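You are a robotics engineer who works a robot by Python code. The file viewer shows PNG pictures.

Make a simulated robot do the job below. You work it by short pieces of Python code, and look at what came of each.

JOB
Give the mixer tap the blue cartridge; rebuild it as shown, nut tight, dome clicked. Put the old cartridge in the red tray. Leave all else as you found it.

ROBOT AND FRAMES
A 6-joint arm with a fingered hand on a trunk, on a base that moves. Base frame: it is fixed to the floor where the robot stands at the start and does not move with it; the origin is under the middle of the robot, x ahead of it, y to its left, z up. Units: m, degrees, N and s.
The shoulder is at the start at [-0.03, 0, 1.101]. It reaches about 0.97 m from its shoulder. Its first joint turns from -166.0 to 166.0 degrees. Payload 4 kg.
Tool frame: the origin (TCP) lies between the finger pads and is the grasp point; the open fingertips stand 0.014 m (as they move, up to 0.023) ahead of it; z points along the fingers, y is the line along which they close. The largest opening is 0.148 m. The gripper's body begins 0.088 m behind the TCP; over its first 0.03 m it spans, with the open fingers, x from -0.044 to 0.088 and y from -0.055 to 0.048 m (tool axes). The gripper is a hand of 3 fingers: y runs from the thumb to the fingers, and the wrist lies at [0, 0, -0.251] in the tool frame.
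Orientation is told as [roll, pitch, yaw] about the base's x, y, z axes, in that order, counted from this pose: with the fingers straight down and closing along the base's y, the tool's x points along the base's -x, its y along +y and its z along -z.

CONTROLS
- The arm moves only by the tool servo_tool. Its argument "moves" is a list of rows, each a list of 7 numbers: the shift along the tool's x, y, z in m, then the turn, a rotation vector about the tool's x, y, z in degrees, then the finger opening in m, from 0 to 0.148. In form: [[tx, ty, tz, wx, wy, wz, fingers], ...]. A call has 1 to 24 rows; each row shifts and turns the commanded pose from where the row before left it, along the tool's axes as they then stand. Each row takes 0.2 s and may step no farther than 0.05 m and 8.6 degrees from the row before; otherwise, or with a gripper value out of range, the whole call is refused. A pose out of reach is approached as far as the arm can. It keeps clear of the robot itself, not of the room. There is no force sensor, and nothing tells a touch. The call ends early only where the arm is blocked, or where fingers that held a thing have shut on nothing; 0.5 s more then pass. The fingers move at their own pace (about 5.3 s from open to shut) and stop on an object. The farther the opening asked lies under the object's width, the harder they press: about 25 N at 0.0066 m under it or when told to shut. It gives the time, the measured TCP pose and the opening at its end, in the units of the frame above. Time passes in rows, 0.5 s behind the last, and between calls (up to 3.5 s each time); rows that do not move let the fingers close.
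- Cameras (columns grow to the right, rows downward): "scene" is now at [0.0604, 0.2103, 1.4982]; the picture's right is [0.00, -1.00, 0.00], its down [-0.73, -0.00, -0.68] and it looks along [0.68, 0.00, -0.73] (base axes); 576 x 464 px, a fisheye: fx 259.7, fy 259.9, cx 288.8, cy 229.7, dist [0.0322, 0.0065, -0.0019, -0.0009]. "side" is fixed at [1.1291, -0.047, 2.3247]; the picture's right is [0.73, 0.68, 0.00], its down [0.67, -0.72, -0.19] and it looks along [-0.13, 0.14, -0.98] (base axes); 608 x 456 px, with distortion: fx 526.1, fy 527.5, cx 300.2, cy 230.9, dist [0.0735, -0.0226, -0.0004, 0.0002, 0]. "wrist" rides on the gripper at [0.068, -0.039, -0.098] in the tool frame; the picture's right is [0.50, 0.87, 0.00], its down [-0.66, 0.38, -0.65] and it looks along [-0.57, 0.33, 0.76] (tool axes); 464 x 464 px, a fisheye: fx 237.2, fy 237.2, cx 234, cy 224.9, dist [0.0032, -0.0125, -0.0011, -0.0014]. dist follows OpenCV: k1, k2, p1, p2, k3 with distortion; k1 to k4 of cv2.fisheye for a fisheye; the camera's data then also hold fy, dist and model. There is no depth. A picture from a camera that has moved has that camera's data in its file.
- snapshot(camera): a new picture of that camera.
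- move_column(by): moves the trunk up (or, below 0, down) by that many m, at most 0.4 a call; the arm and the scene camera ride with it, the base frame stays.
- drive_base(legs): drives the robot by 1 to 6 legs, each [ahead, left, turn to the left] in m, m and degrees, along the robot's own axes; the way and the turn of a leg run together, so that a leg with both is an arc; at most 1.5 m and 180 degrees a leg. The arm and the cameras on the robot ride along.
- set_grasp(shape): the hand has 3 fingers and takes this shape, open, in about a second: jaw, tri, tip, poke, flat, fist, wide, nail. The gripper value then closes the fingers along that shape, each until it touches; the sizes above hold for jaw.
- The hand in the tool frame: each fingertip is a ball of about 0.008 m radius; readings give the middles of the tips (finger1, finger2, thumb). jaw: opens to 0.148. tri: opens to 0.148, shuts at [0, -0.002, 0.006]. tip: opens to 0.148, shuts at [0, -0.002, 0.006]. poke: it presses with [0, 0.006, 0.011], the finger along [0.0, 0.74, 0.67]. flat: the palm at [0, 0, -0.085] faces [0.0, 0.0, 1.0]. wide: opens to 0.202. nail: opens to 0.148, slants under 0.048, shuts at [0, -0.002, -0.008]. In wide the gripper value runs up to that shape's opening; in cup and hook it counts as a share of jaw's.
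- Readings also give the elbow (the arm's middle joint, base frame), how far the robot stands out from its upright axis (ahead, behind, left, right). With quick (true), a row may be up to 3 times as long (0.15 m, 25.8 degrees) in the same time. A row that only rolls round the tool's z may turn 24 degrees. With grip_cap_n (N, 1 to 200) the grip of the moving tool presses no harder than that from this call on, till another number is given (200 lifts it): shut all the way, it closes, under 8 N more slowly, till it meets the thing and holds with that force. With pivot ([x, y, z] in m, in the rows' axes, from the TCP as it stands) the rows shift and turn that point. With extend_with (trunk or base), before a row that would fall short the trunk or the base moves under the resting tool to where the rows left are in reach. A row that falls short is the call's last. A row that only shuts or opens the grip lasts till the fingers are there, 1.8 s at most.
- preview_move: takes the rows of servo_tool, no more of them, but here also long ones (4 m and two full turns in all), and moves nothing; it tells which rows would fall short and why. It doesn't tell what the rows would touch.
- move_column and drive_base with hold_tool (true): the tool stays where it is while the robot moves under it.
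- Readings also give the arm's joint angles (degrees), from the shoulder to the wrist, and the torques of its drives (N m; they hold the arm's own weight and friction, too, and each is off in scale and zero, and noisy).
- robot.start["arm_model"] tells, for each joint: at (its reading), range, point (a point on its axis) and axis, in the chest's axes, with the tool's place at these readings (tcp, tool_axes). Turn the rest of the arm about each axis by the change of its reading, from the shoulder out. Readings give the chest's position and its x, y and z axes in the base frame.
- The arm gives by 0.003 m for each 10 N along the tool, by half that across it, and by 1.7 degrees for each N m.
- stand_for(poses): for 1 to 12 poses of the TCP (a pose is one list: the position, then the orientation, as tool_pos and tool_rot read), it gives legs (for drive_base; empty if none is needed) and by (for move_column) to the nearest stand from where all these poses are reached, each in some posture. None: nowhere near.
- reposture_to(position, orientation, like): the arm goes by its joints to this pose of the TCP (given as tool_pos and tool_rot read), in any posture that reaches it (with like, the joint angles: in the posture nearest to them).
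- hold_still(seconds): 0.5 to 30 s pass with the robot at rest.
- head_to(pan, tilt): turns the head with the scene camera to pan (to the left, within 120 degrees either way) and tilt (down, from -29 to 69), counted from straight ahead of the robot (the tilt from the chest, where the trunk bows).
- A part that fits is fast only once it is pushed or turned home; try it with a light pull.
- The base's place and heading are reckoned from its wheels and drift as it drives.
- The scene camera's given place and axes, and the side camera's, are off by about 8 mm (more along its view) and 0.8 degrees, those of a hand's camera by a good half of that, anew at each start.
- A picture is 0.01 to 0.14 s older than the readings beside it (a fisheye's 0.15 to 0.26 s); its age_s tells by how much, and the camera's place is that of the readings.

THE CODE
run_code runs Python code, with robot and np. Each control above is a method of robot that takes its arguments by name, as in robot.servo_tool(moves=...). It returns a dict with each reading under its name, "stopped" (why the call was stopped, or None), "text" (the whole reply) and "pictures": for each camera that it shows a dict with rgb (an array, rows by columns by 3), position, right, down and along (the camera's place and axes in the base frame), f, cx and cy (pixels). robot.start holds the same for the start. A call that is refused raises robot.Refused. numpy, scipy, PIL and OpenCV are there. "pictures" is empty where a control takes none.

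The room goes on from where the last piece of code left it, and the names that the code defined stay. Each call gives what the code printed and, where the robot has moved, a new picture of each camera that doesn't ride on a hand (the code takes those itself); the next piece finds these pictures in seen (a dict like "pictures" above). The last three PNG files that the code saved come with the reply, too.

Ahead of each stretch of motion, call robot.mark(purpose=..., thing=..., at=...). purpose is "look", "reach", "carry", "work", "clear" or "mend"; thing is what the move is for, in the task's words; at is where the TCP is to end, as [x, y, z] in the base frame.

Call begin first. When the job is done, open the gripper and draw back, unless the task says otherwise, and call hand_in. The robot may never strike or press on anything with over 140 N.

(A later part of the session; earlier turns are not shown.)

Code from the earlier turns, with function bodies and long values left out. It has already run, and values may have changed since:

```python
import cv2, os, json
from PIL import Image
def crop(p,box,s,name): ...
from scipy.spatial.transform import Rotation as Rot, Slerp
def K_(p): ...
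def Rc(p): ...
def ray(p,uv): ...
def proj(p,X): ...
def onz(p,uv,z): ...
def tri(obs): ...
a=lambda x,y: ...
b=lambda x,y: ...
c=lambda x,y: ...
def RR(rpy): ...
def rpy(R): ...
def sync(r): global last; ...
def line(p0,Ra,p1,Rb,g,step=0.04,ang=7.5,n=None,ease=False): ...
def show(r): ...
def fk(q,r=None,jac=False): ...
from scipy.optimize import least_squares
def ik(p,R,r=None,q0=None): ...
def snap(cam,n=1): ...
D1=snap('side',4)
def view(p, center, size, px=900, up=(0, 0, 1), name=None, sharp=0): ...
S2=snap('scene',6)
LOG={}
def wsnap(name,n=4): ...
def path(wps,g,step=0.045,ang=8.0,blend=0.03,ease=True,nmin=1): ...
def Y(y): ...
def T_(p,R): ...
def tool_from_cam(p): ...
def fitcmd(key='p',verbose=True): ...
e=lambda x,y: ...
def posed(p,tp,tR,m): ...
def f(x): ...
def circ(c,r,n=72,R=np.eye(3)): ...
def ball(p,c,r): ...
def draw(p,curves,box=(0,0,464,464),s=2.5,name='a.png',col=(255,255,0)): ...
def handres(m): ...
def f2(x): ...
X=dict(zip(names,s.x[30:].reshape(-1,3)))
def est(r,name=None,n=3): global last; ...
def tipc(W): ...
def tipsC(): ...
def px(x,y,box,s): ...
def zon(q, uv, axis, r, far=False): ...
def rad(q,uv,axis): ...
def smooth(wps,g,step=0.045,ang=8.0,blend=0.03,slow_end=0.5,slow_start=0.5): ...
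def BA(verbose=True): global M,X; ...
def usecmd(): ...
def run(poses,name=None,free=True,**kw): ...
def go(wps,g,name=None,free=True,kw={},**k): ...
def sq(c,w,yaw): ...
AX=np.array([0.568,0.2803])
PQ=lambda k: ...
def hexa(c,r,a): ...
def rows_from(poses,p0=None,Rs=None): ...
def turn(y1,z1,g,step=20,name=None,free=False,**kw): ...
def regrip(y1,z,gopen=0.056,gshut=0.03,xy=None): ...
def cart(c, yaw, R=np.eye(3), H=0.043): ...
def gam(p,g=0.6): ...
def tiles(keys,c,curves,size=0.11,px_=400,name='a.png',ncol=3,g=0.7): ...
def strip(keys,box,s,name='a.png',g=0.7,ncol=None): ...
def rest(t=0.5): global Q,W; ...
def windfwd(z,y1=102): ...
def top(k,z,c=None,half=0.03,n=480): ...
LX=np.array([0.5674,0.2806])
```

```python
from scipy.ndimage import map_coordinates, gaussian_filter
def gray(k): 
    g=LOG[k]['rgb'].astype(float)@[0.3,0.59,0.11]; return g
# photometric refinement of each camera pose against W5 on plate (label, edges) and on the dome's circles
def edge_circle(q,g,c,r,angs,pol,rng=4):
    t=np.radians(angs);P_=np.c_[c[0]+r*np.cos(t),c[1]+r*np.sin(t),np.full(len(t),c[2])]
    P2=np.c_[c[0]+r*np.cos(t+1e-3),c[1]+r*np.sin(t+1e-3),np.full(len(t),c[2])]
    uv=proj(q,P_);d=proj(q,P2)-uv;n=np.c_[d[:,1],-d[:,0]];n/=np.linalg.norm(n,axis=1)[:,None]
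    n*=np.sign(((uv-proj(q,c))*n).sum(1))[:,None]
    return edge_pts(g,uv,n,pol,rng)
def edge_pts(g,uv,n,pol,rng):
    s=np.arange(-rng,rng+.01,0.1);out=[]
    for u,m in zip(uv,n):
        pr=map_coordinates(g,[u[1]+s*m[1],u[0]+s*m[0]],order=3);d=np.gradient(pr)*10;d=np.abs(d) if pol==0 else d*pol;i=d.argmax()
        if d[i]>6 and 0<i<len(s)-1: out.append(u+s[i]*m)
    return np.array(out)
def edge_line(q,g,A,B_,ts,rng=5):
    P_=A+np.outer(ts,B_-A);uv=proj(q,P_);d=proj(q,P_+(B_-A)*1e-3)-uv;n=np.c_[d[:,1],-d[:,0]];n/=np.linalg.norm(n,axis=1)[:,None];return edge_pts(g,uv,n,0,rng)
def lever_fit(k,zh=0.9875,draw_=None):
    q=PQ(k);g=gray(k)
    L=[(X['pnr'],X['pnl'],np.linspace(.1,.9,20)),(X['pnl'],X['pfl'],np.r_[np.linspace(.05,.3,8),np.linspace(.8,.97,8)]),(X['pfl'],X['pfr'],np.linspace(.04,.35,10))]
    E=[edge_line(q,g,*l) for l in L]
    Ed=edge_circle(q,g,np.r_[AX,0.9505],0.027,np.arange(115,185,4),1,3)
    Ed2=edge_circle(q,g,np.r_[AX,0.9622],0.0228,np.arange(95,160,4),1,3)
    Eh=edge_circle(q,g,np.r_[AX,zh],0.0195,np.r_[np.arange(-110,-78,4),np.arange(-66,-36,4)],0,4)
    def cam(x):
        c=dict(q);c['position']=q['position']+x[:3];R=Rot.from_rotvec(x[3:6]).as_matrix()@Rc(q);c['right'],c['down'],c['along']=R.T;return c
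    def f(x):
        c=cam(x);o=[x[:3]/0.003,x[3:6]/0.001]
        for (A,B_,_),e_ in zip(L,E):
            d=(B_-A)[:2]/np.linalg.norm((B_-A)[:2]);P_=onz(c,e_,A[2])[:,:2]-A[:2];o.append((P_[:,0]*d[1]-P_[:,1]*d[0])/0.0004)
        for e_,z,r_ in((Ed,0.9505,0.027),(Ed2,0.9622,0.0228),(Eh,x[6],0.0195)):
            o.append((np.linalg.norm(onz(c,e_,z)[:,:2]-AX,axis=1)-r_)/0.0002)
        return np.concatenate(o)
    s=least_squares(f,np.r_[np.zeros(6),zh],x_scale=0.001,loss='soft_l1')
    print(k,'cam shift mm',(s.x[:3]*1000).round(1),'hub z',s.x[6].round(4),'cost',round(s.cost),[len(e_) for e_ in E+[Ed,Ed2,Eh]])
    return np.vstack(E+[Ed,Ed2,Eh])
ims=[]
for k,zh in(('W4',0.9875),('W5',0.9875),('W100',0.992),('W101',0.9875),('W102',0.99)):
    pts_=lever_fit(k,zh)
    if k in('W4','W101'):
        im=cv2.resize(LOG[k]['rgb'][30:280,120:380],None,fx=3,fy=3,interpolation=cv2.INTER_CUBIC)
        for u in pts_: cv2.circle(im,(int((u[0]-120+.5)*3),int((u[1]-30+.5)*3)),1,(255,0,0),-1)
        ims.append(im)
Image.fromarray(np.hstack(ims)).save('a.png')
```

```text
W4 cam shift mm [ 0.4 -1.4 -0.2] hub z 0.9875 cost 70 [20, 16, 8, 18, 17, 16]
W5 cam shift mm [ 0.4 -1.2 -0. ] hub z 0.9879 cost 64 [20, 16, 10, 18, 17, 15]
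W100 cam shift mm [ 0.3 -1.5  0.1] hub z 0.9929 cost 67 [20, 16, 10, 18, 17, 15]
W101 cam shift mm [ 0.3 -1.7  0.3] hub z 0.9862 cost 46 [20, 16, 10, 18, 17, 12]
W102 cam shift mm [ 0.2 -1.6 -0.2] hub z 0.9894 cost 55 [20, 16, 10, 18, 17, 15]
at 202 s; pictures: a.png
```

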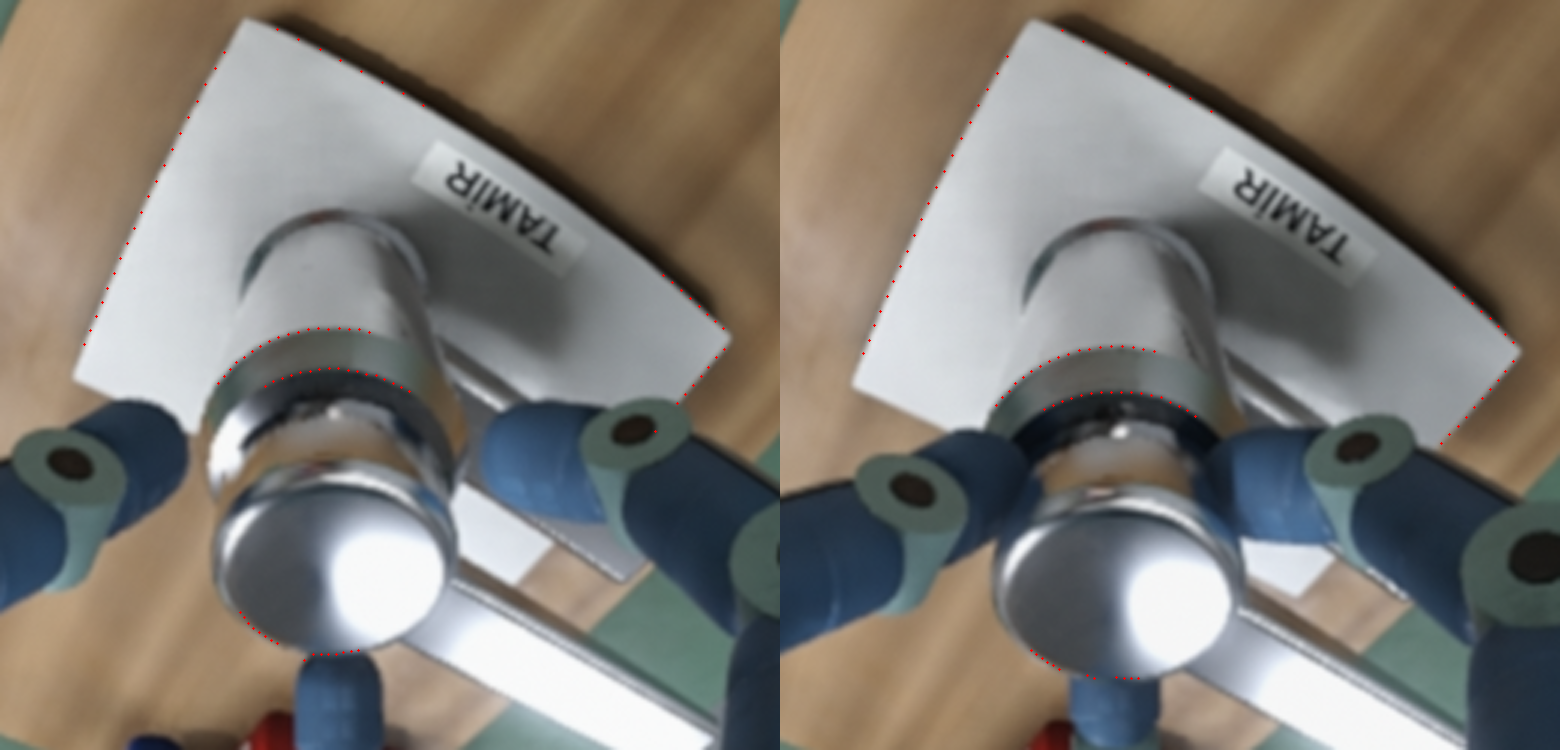

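```python
LX=np.array([0.5674,0.2805])
robot.mark(purpose='work',thing='tap lever',at=[*LX,0.979])
r=run([(np.r_[LX,z],Y(-80.6),0.028) for z in (0.986,0.993,1.000,1.004,1.002,0.998,0.9955,0.9935,0.9915,0.989,0.9865,0.9858)],free=False);print(tipc(W))
lever_fit(list(LOG)[-1],0.993)
strip(['W100',list(LOG)[-1]],(150,120,370,310),3.6,'a.png',g=0.9)
```

```text
W103 stopped None t 205.1 open 0.0399 tips [[0.0224, 0.0118, 0.0037], [-0.0225, 0.0112, 0.005], [0.0001, -0.0249, 0.0048]] 
 q [-26.7, 18.8, 0.0, 101.3, -5.1, 52.4, 19.8] tau [0.07, -16.62, -0.25, -5.39, -0.62, 0.24, 0.05]
 read [0.5686 0.2794 0.9851] cam [0.5682 0.279  0.9841] fk [0.5683 0.2784 0.9857] rpy [ -0.15  -0.21 -80.59]
 err mm [ 1.  -1.7 -0.6] deg [-0.23  0.12  0.01]
(array([0.5686, 0.2789]), np.float64(0.025126367778767936), array([0.9813, 0.9802, 0.9804]))
W103 cam shift mm [ 0.7 -0.9  0.6] hub z 0.9939 cost 53 [20, 16, 10, 18, 17, 13]
at 205 s; pictures: scene, side, a.png
```

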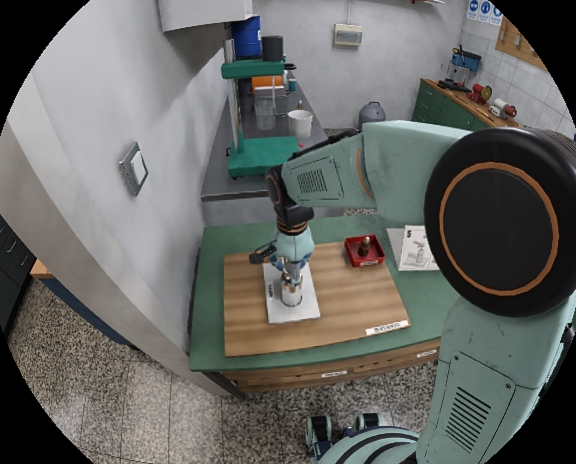

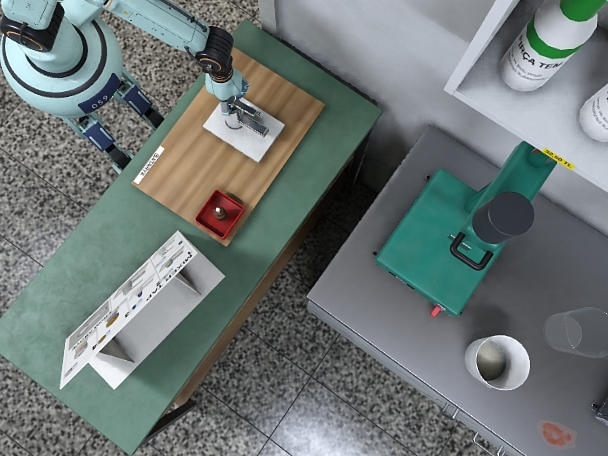

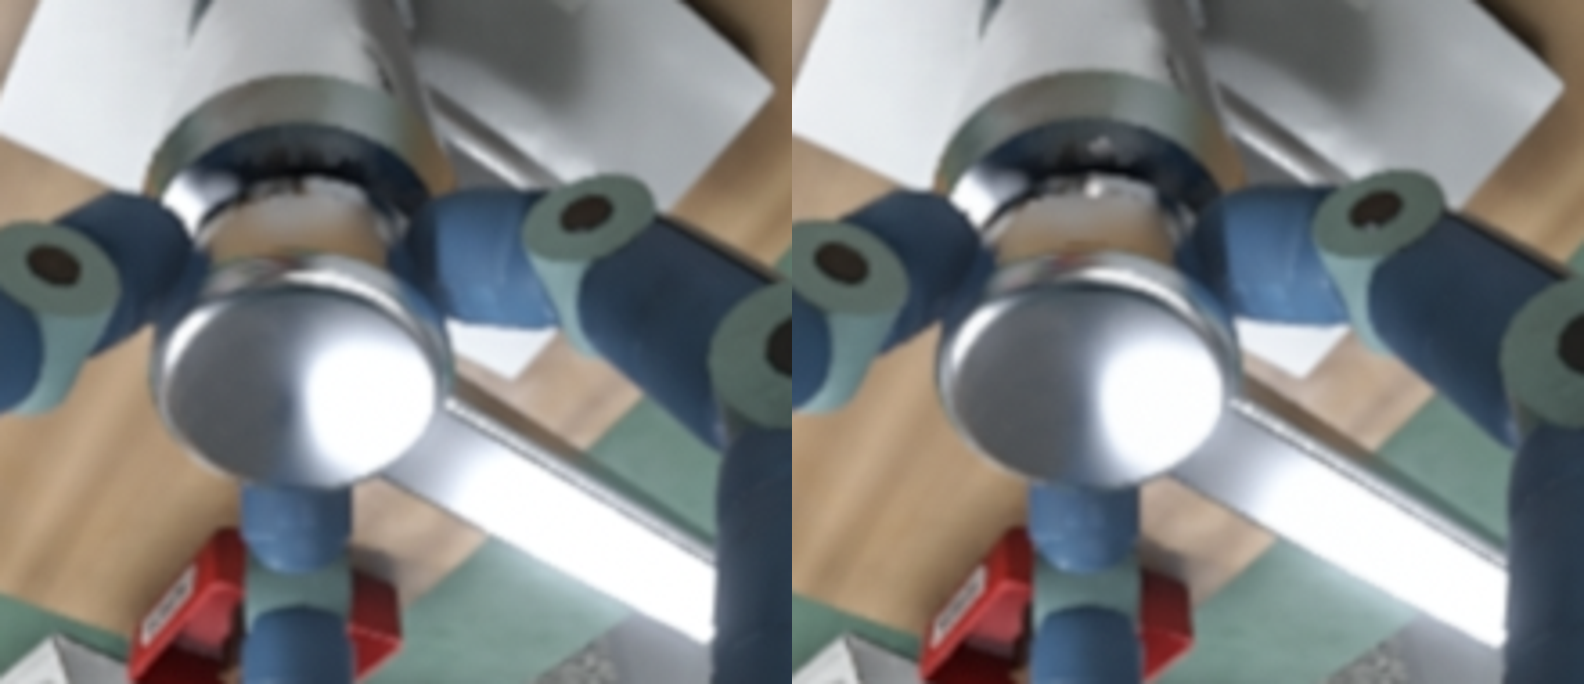

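```python
LX=np.array([0.5674,0.2807])
r=run([(np.r_[LX,z],Y(-80.6),0.028) for z in (0.983,0.980,0.977,0.974,0.972,0.9707,0.9705)],free=False);print(tipc(W))
lever_fit(list(LOG)[-1],0.987)
strip(['W101',list(LOG)[-1]],(150,120,370,310),3.6,'a.png',g=0.9)
```

```text
W104 stopped None t 206.5 open 0.0408 tips [[0.0224, 0.0118, 0.0037], [-0.0224, 0.0117, 0.0039], [0.0004, -0.0252, 0.0033]] 
 q [-26.8, 19.6, 0.0, 101.7, -5.3, 51.2, 20.1] tau [-0.25, -7.6, -0.28, -0.73, -0.08, -0.26, 0.04]
 read [0.5693 0.2792 0.9775] cam [0.5675 0.2801 0.9772] fk [0.5684 0.2797 0.9768] rpy [ -0.01  -0.23 -80.63]
 err mm [ 1.  -1.   6.6] deg [-0.23 -0.03 -0.03]
(array([0.5685, 0.2797]), np.float64(0.025265750833132858), array([0.9733, 0.9732, 0.9738]))
W104 cam shift mm [ 0.3 -1.7  0.4] hub z 0.9868 cost 62 [20, 16, 10, 18, 17, 15]
at 207 s; pictures: scene, side, a.png
```

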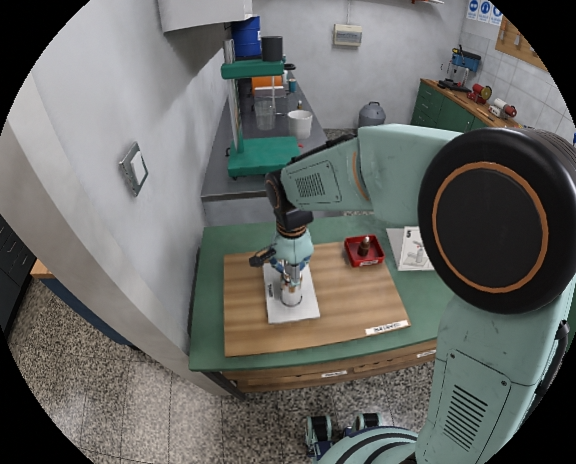

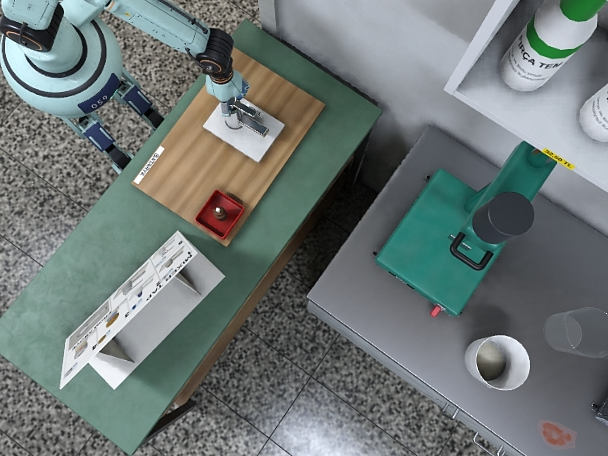

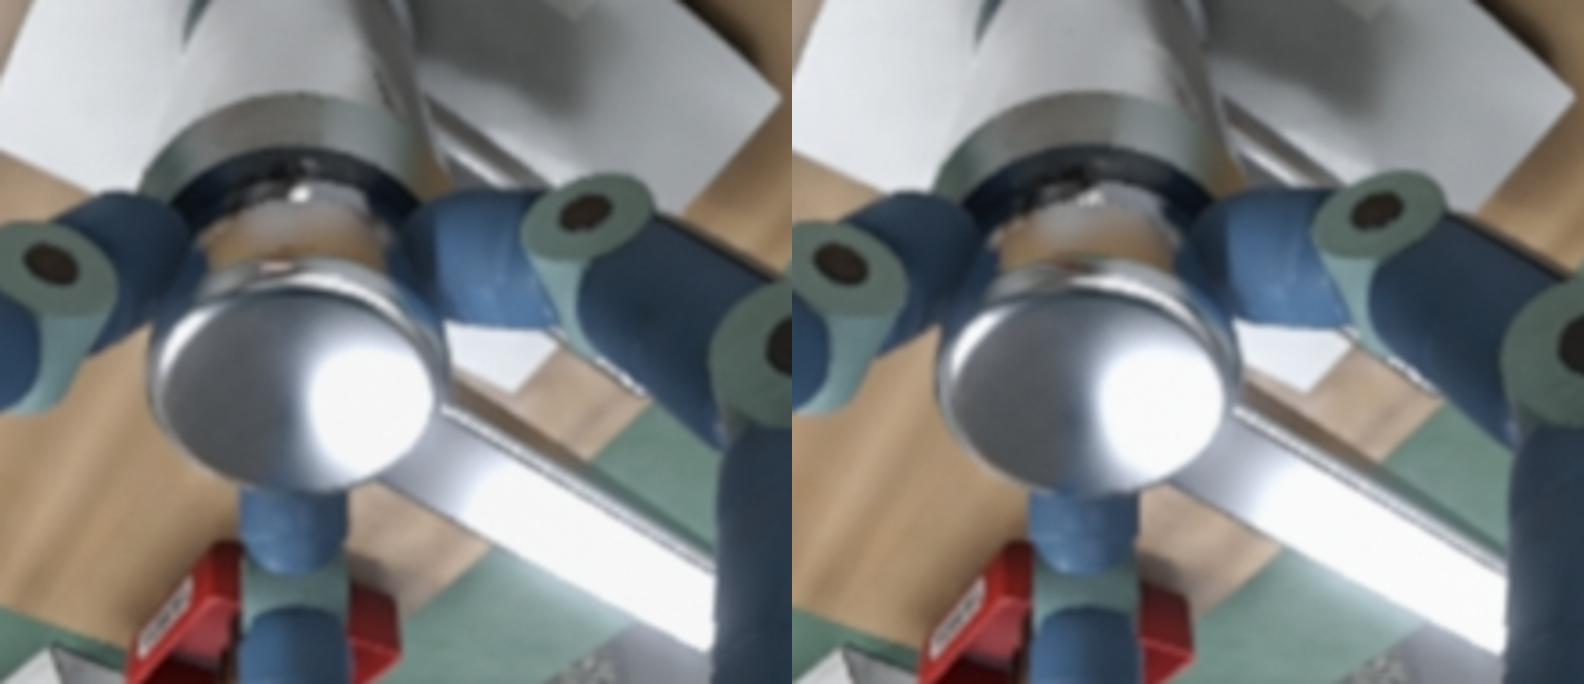

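```python
import inspect
def refcam(k):
    q=PQ(k);g=gray(k)
    L=[(X['pnr'],X['pnl'],np.linspace(.1,.9,30)),(X['pnl'],X['pfl'],np.r_[np.linspace(.05,.3,12),np.linspace(.8,.97,12)]),(X['pfl'],X['pfr'],np.linspace(.04,.35,15))]
    E=[edge_line(q,g,*l) for l in L]
    Ed=edge_circle(q,g,np.r_[AX,0.9505],0.027,np.arange(115,185,2),1,3);Ed2=edge_circle(q,g,np.r_[AX,0.9622],0.0228,np.arange(95,160,2),1,3)
    def cam(x):
        c=dict(q);c['position']=q['position']+x[:3];R=Rot.from_rotvec(x[3:6]).as_matrix()@Rc(q);c['right'],c['down'],c['along']=R.T;return c
    def f(x):
        c=cam(x);o=[x[:3]/0.003,x[3:6]/0.001]
        for (A,B_,_),e_ in zip(L,E):
            d=(B_-A)[:2]/np.linalg.norm((B_-A)[:2]);P_=onz(c,e_,A[2])[:,:2]-A[:2];o.append((P_[:,0]*d[1]-P_[:,1]*d[0])/0.0004)
        for e_,z,r_ in((Ed,0.9505,0.027),(Ed2,0.9622,0.0228)): o.append((np.linalg.norm(onz(c,e_,z)[:,:2]-AX,axis=1)-r_)/0.0002)
        return np.concatenate(o)
    return cam(least_squares(f,np.zeros(6),x_scale=0.001,loss='soft_l1').x)
def topq(q,z,n=10):
    u,v=np.meshgrid(np.arange(-30,70,1/n)/1000,np.arange(28,-28,-1/n)/1000);c_,s_=np.cos(np.radians(9.2)),np.sin(np.radians(9.2))
    uv=proj(q,np.c_[AX[0]+(c_*u-s_*v).ravel(),AX[1]+(s_*u+c_*v).ravel(),np.full(u.size,z)]).reshape(*u.shape,2).astype(np.float32)
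    return cv2.remap(q['rgb'],uv[...,0],uv[...,1],cv2.INTER_CUBIC)
def armedges(im,n=7):
    g=im.astype(float)@[0.3,0.59,0.11];o=[]
    for x in (35,45,55):
        pr=g[:,int((x+28)*n):int((x+32)*n)].mean(1);d=np.gradient(gaussian_filter(pr,1.5));lo=int(32*n);i=lo+d[lo:int(50*n)].argmin()
        i=i+0.5*(d[i-1]-d[i+1])/(d[i-1]-2*d[i]+d[i+1]);o.append(round(28-i/n,2))
    return o
ims=[]
for k in ('W4','W5','W101','W102','W104','W100'):
    im=topq(refcam(k),0.9875,7);print(k,armedges(im));im=im.copy();cv2.circle(im,(210,196),140,(255,255,0),1,cv2.LINE_AA);ims.append(im)
Image.fromarray(np.vstack([np.hstack(ims[i:i+2]) for i in (0,2,4)])).save('a.png')
```

```text
W4 [np.float64(-10.01), np.float64(-11.16), np.float64(-12.21)]
W5 [np.float64(-10.36), np.float64(-11.32), np.float64(-12.33)]
W101 [np.float64(-9.95), np.float64(-11.49), np.float64(-12.84)]
W102 [np.float64(-11.88), np.float64(-13.38), np.float64(-14.58)]
W104 [np.float64(-10.77), np.float64(-12.31), np.float64(-13.75)]
W100 [np.float64(-14.87), np.float64(-16.36), np.float64(-17.63)]
at 207 s; pictures: a.png
```

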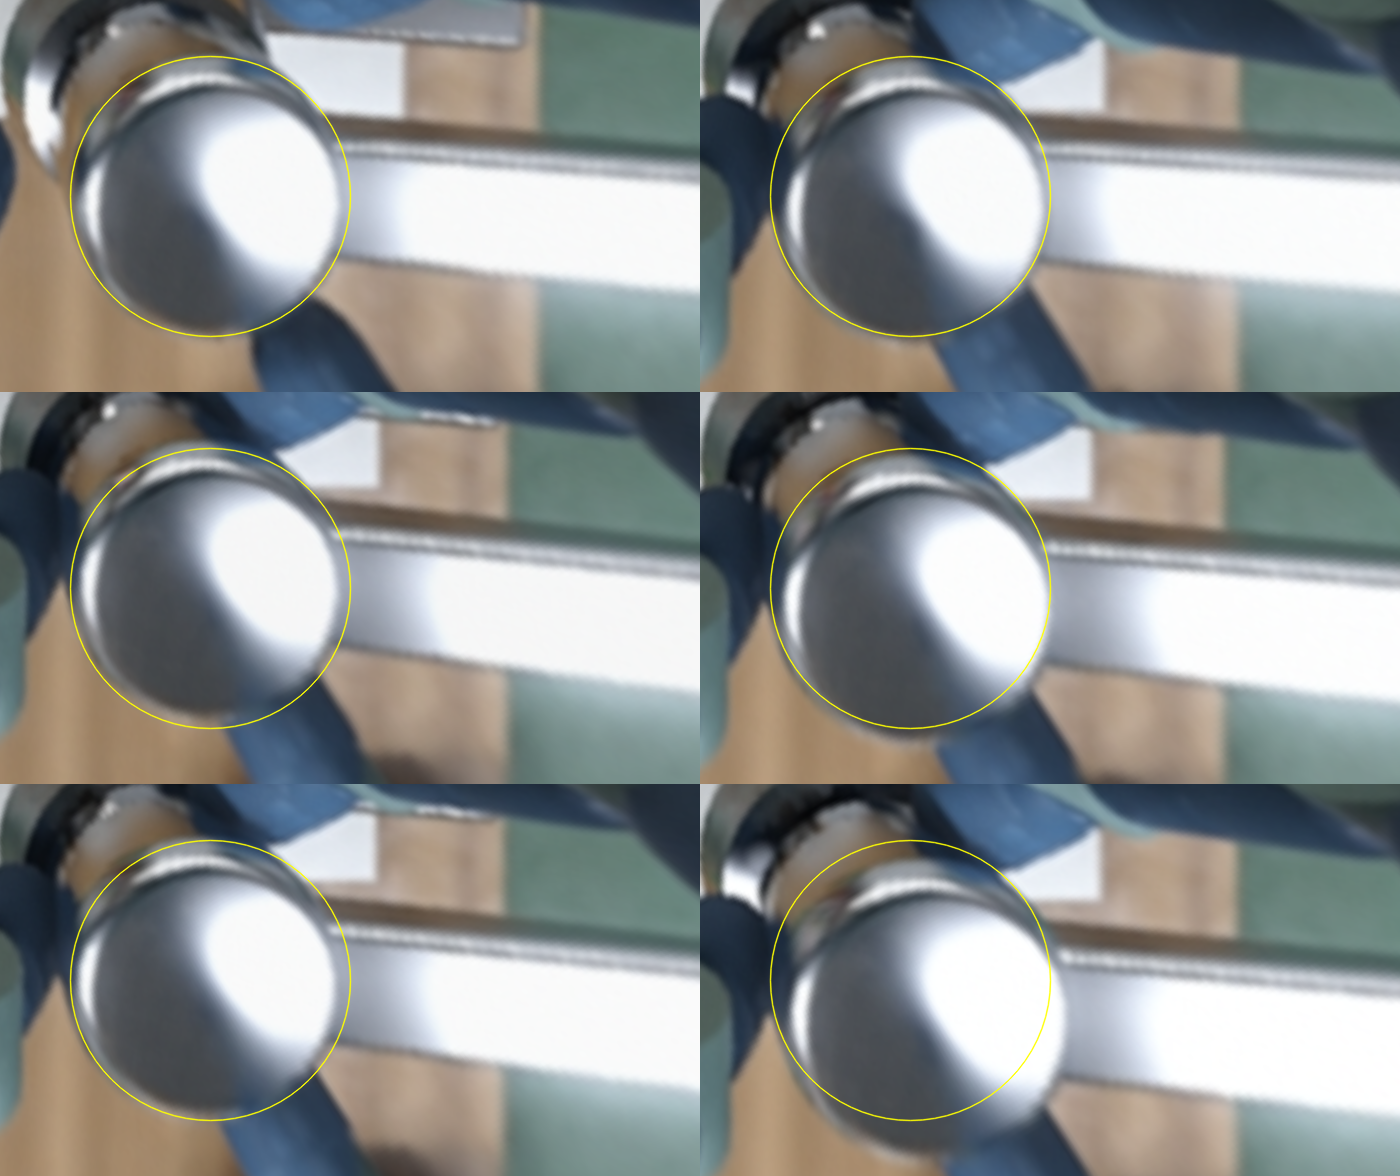

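```python
def topk(q,c,z,yaw,n=7):
    u,v=np.meshgrid(np.arange(-25,130,1/n)/1000,np.arange(24,-30,-1/n)/1000);c_,s_=np.cos(np.radians(yaw)),np.sin(np.radians(yaw))
    uv=proj(q,np.c_[c[0]+(c_*u-s_*v).ravel(),c[1]+(s_*u+c_*v).ravel(),np.full(u.size,z)]).reshape(*u.shape,2).astype(np.float32)
    im=cv2.remap(q['rgb'],uv[...,0],uv[...,1],cv2.INTER_CUBIC).copy();cv2.circle(im,(25*n,24*n),20*n,(255,255,0),1,cv2.LINE_AA)
    for x in (100,110,120): cv2.line(im,((x+25)*n,0),((x+25)*n,54*n),(255,0,0),1)
    return im
Image.fromarray(np.vstack([topk(refcam('W4'),AX,0.9875,9.2),topk(PQ('W9'),[0.5235,0.0215],0.8335+0.0205,-50.7),topk(PQ('W96'),[0.5235,0.0215],0.8335+0.0205,-50.7)])).save('a.png')
```

```text
at 207 s; pictures: a.png
```

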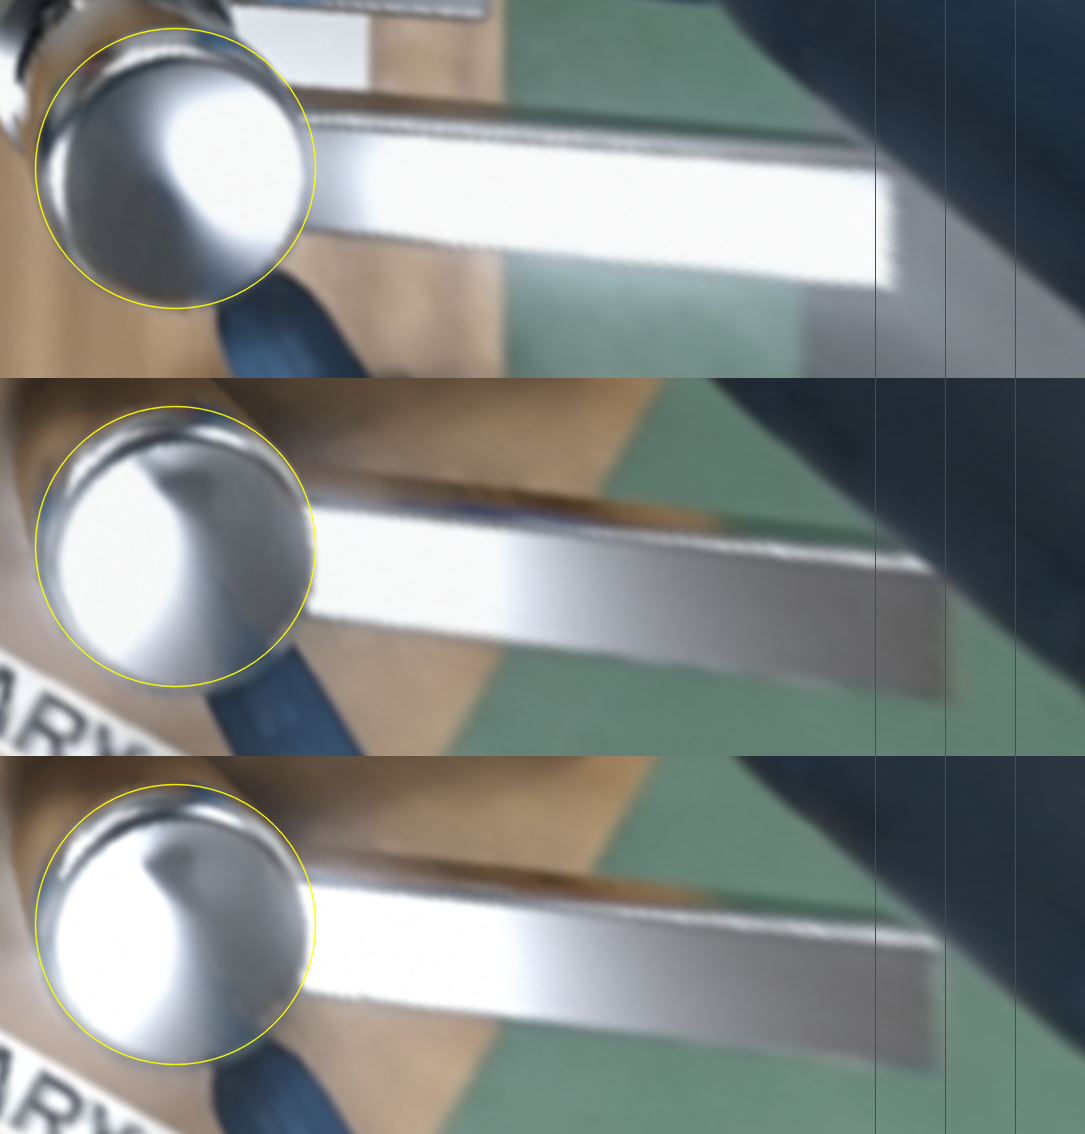

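```python
robot.mark(purpose='clear',thing='tap lever',at=[0.50,0.12,1.10])
r=run([(np.r_[LX,0.978],Y(-80.6),0.028),(np.r_[LX,0.978],Y(-80.6),0.062)],free=False);k0=list(LOG)[-1]
lever_fit(k0,0.987)
Image.fromarray(np.vstack([topk(refcam('W4'),AX,0.9875,9.2),topk(refcam(k0),AX,0.9875,9.2)])).save('a.png')
strip(['W4',k0],(130,100,380,310),3.2,'b.png',g=0.9)
```

```text
W105 stopped None t 207.8 open 0.0625 tips [[0.0337, 0.0202, 0.0061], [-0.033, 0.0185, 0.0053], [0.0008, -0.0395, 0.006]] 
 q [-26.6, 19.5, 0.0, 101.8, -5.2, 51.3, 19.9] tau [-1.17, -16.64, -0.13, -6.21, 0.02, -0.07, 0.04]
 read [0.5686 0.2779 0.9772] cam [0.5696 0.2785 0.9762] fk [0.5681 0.2779 0.977 ] rpy [ -0.16  -0.21 -80.6 ]
 err mm [ 1.2 -2.7 -1.1] deg [-0.23  0.13 -0.  ]
W105 cam shift mm [ 0.5 -0.6  0.5] hub z 0.9876 cost 86 [20, 16, 9, 18, 17, 16]
at 208 s; pictures: scene, side, a.png, b.png
```

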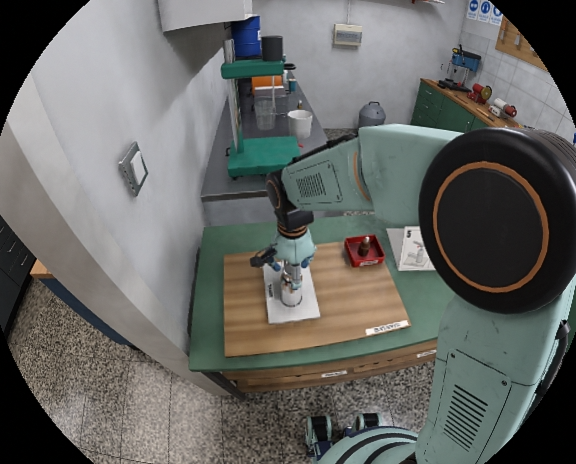

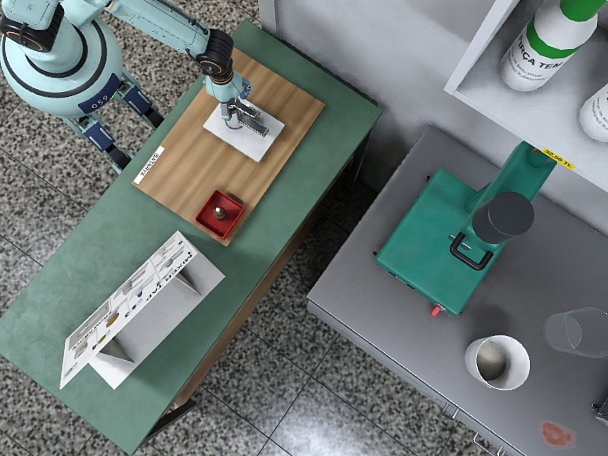

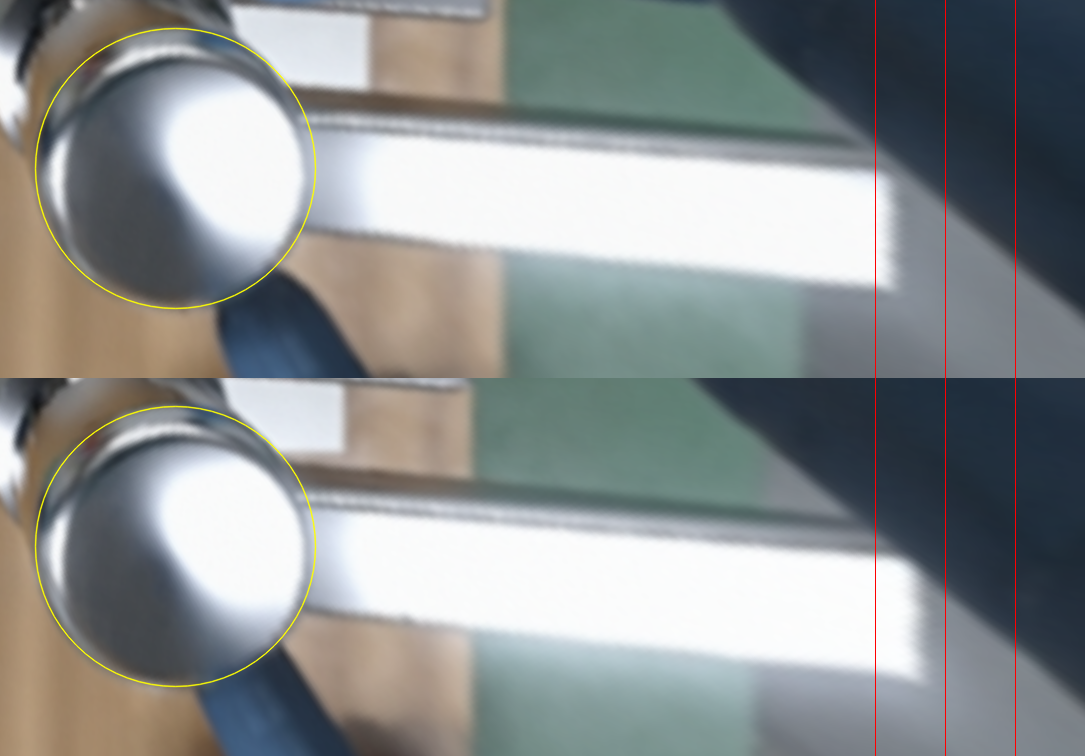

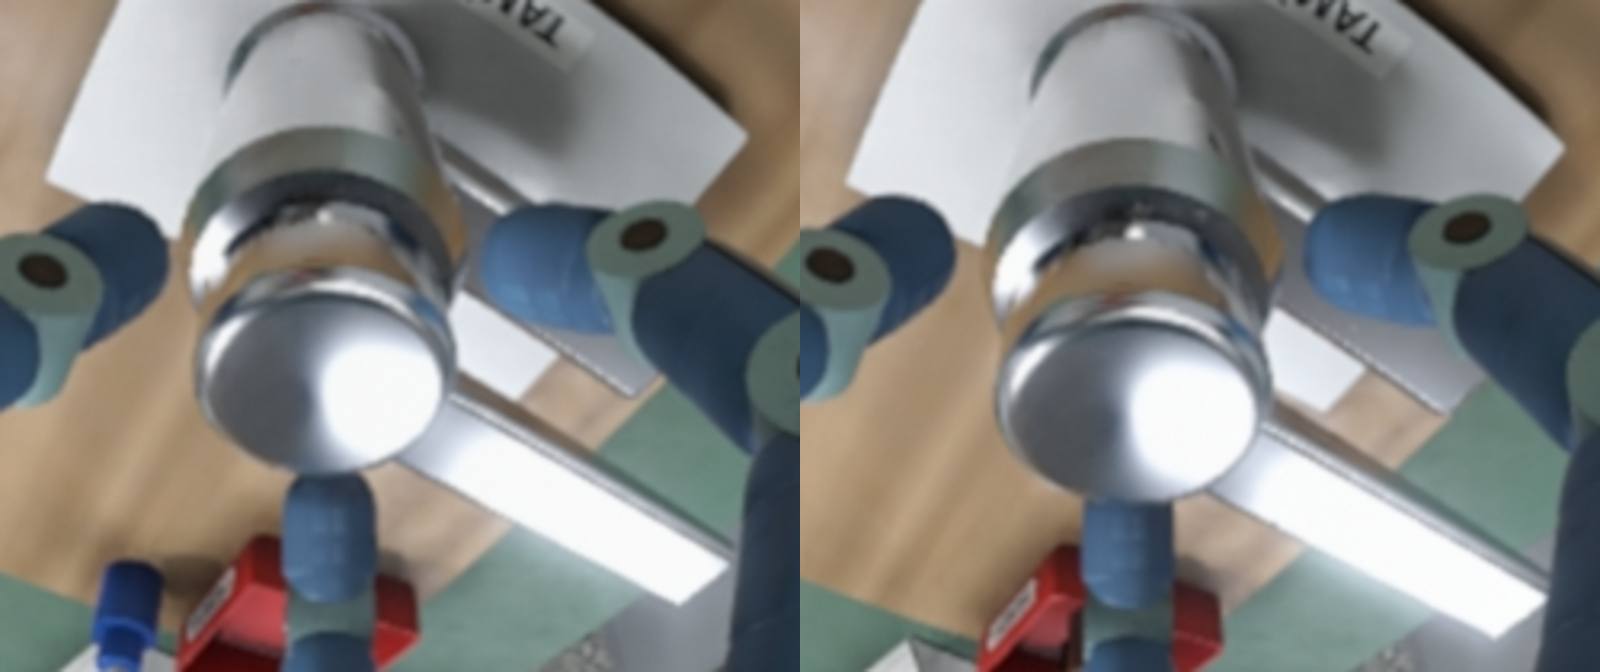

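```python
r=go([([*LX,1.06],-80.6),([0.50,0.12,1.10],-80.6)],0.148,blend=0.03,slow_start=[0.3],slow_end=[0.5,0.1])
S=snap('scene',6);D=snap('side',6)
Image.fromarray(np.hstack([view(p_,[0.59,0.28,0.92],0.25,700,sharp=0.5)['rgb'] for p_ in (S2,S)])).save('a.png')
Image.fromarray(np.hstack([np.array(Image.fromarray(p_['rgb']).crop((120,30,340,260)).resize((770,805),Image.BICUBIC)) for p_ in (D1,D)])).save('b.png')
crop(W,(0,0,464,464),2,'c.png')
```

```text
W106 stopped None t 209.8 open 0.148 tips [[0.0707, 0.0411, 0.0057], [-0.071, 0.0404, 0.0061], [-0.0002, -0.0832, 0.0059]] 
 q [-8.5, -5.1, 0.0, 113.3, -1.6, 63.3, -0.7] tau [-0.78, -9.42, -0.26, -6.89, -0.02, 0.06, 0.07]
 read [0.5017 0.1161 1.099 ] cam [0.5001 0.1175 1.099 ] fk [0.5009 0.1167 1.0999] rpy [ -0.13  -0.14 -80.56]
 err mm [ 0.9 -3.2 -0.6] deg [-0.16  0.11  0.04]
at 210 s; pictures: scene, side, a.png, b.png, c.png
```

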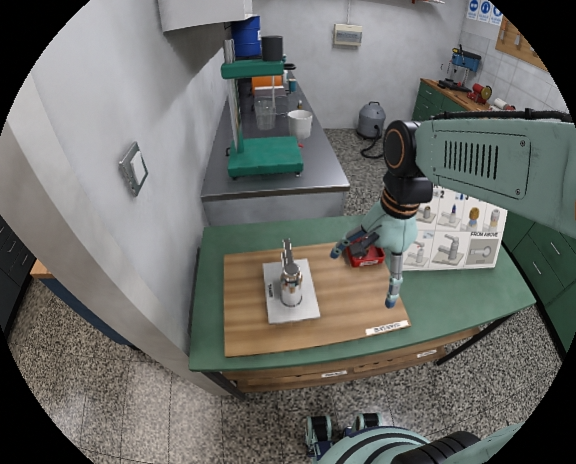

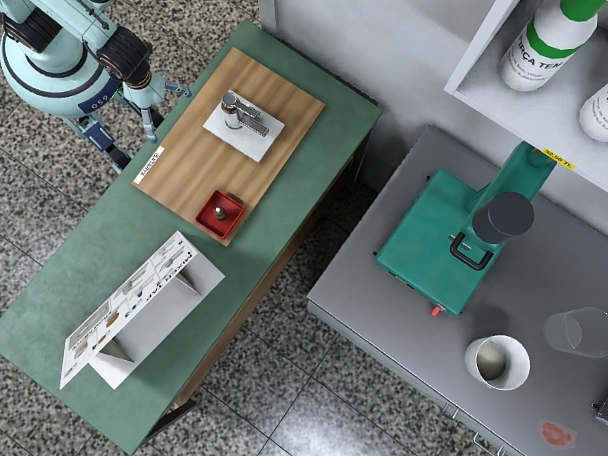

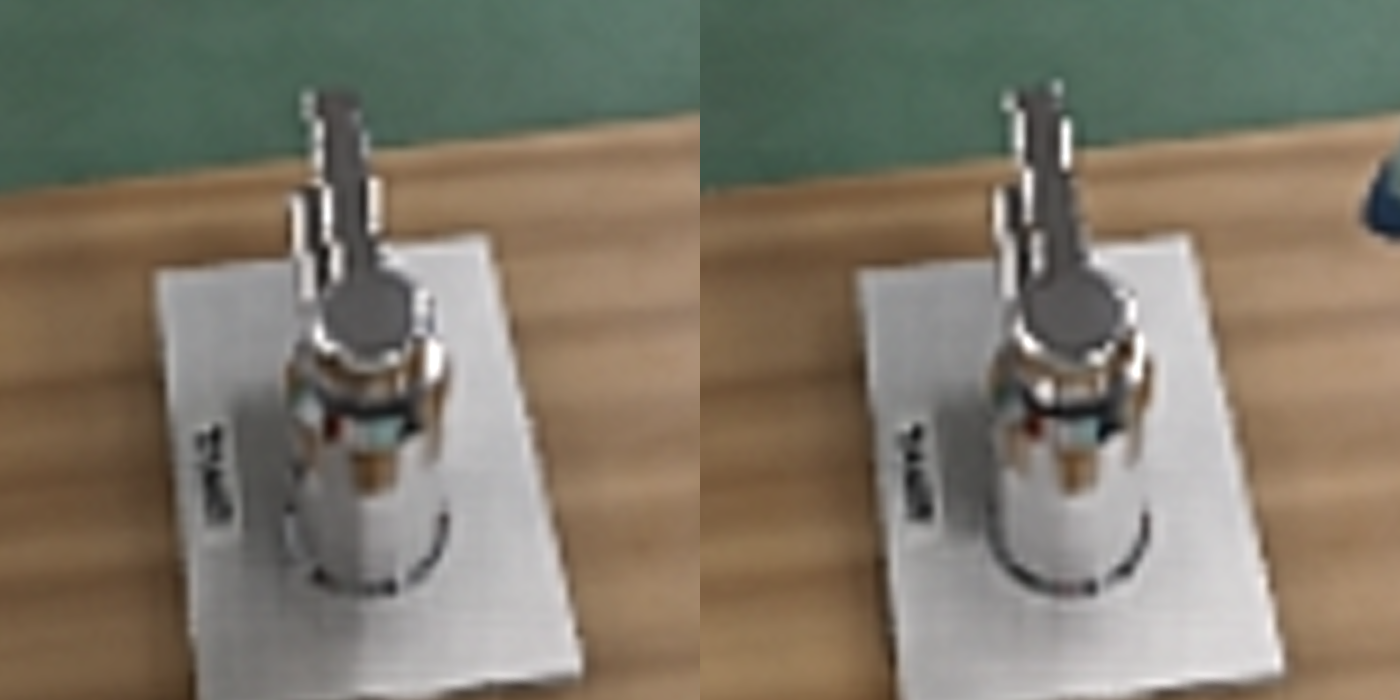

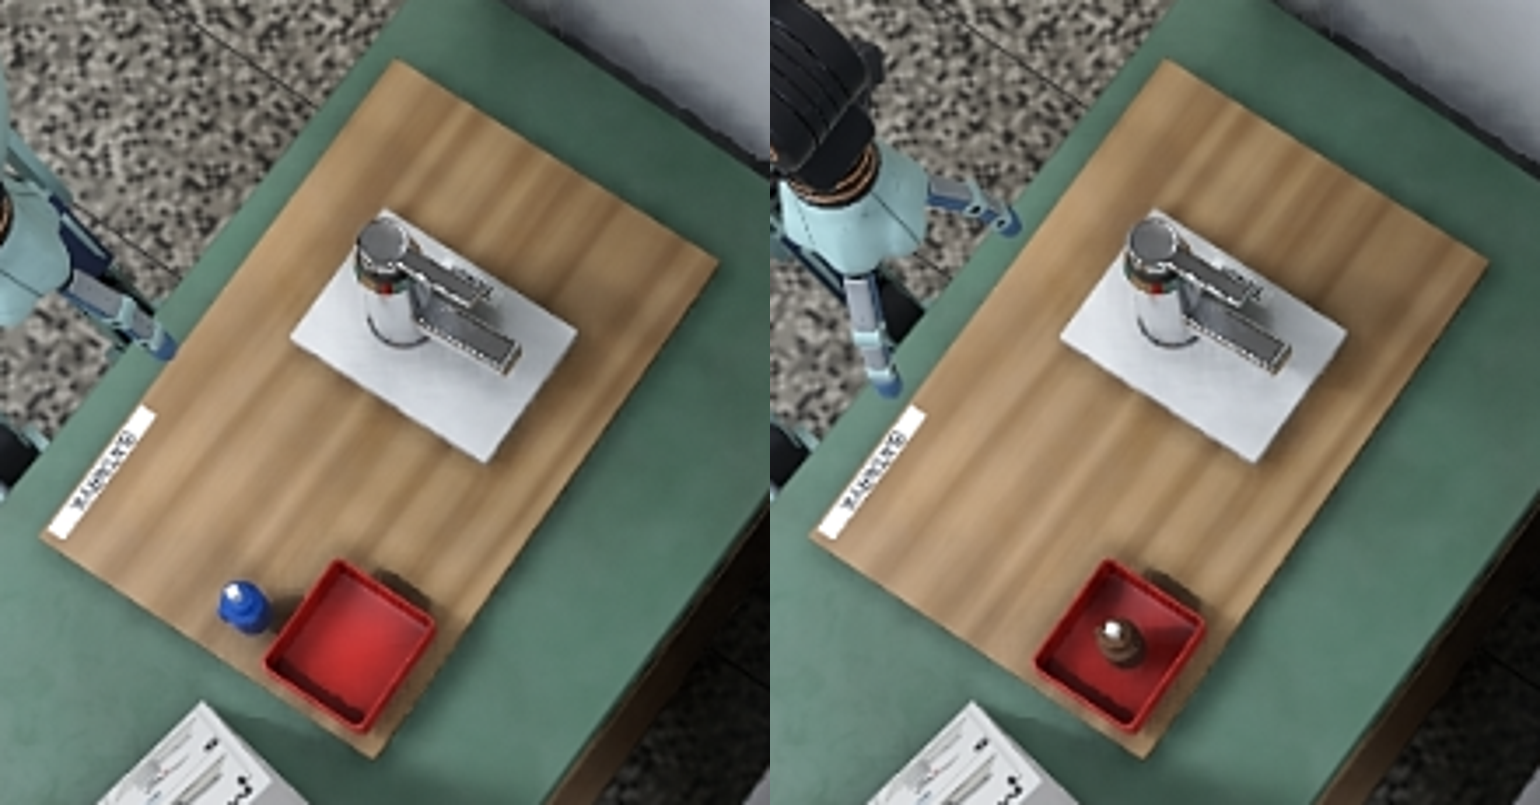

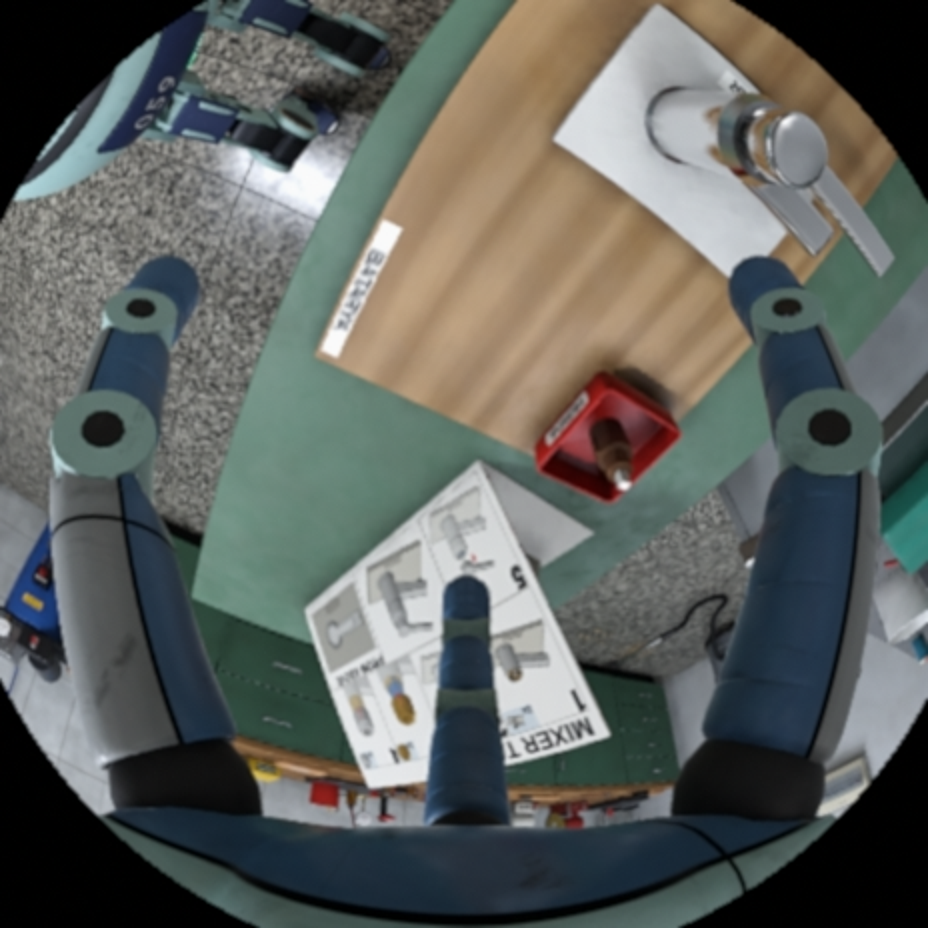

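Request:
hand_in()

```text
Handed in.
```

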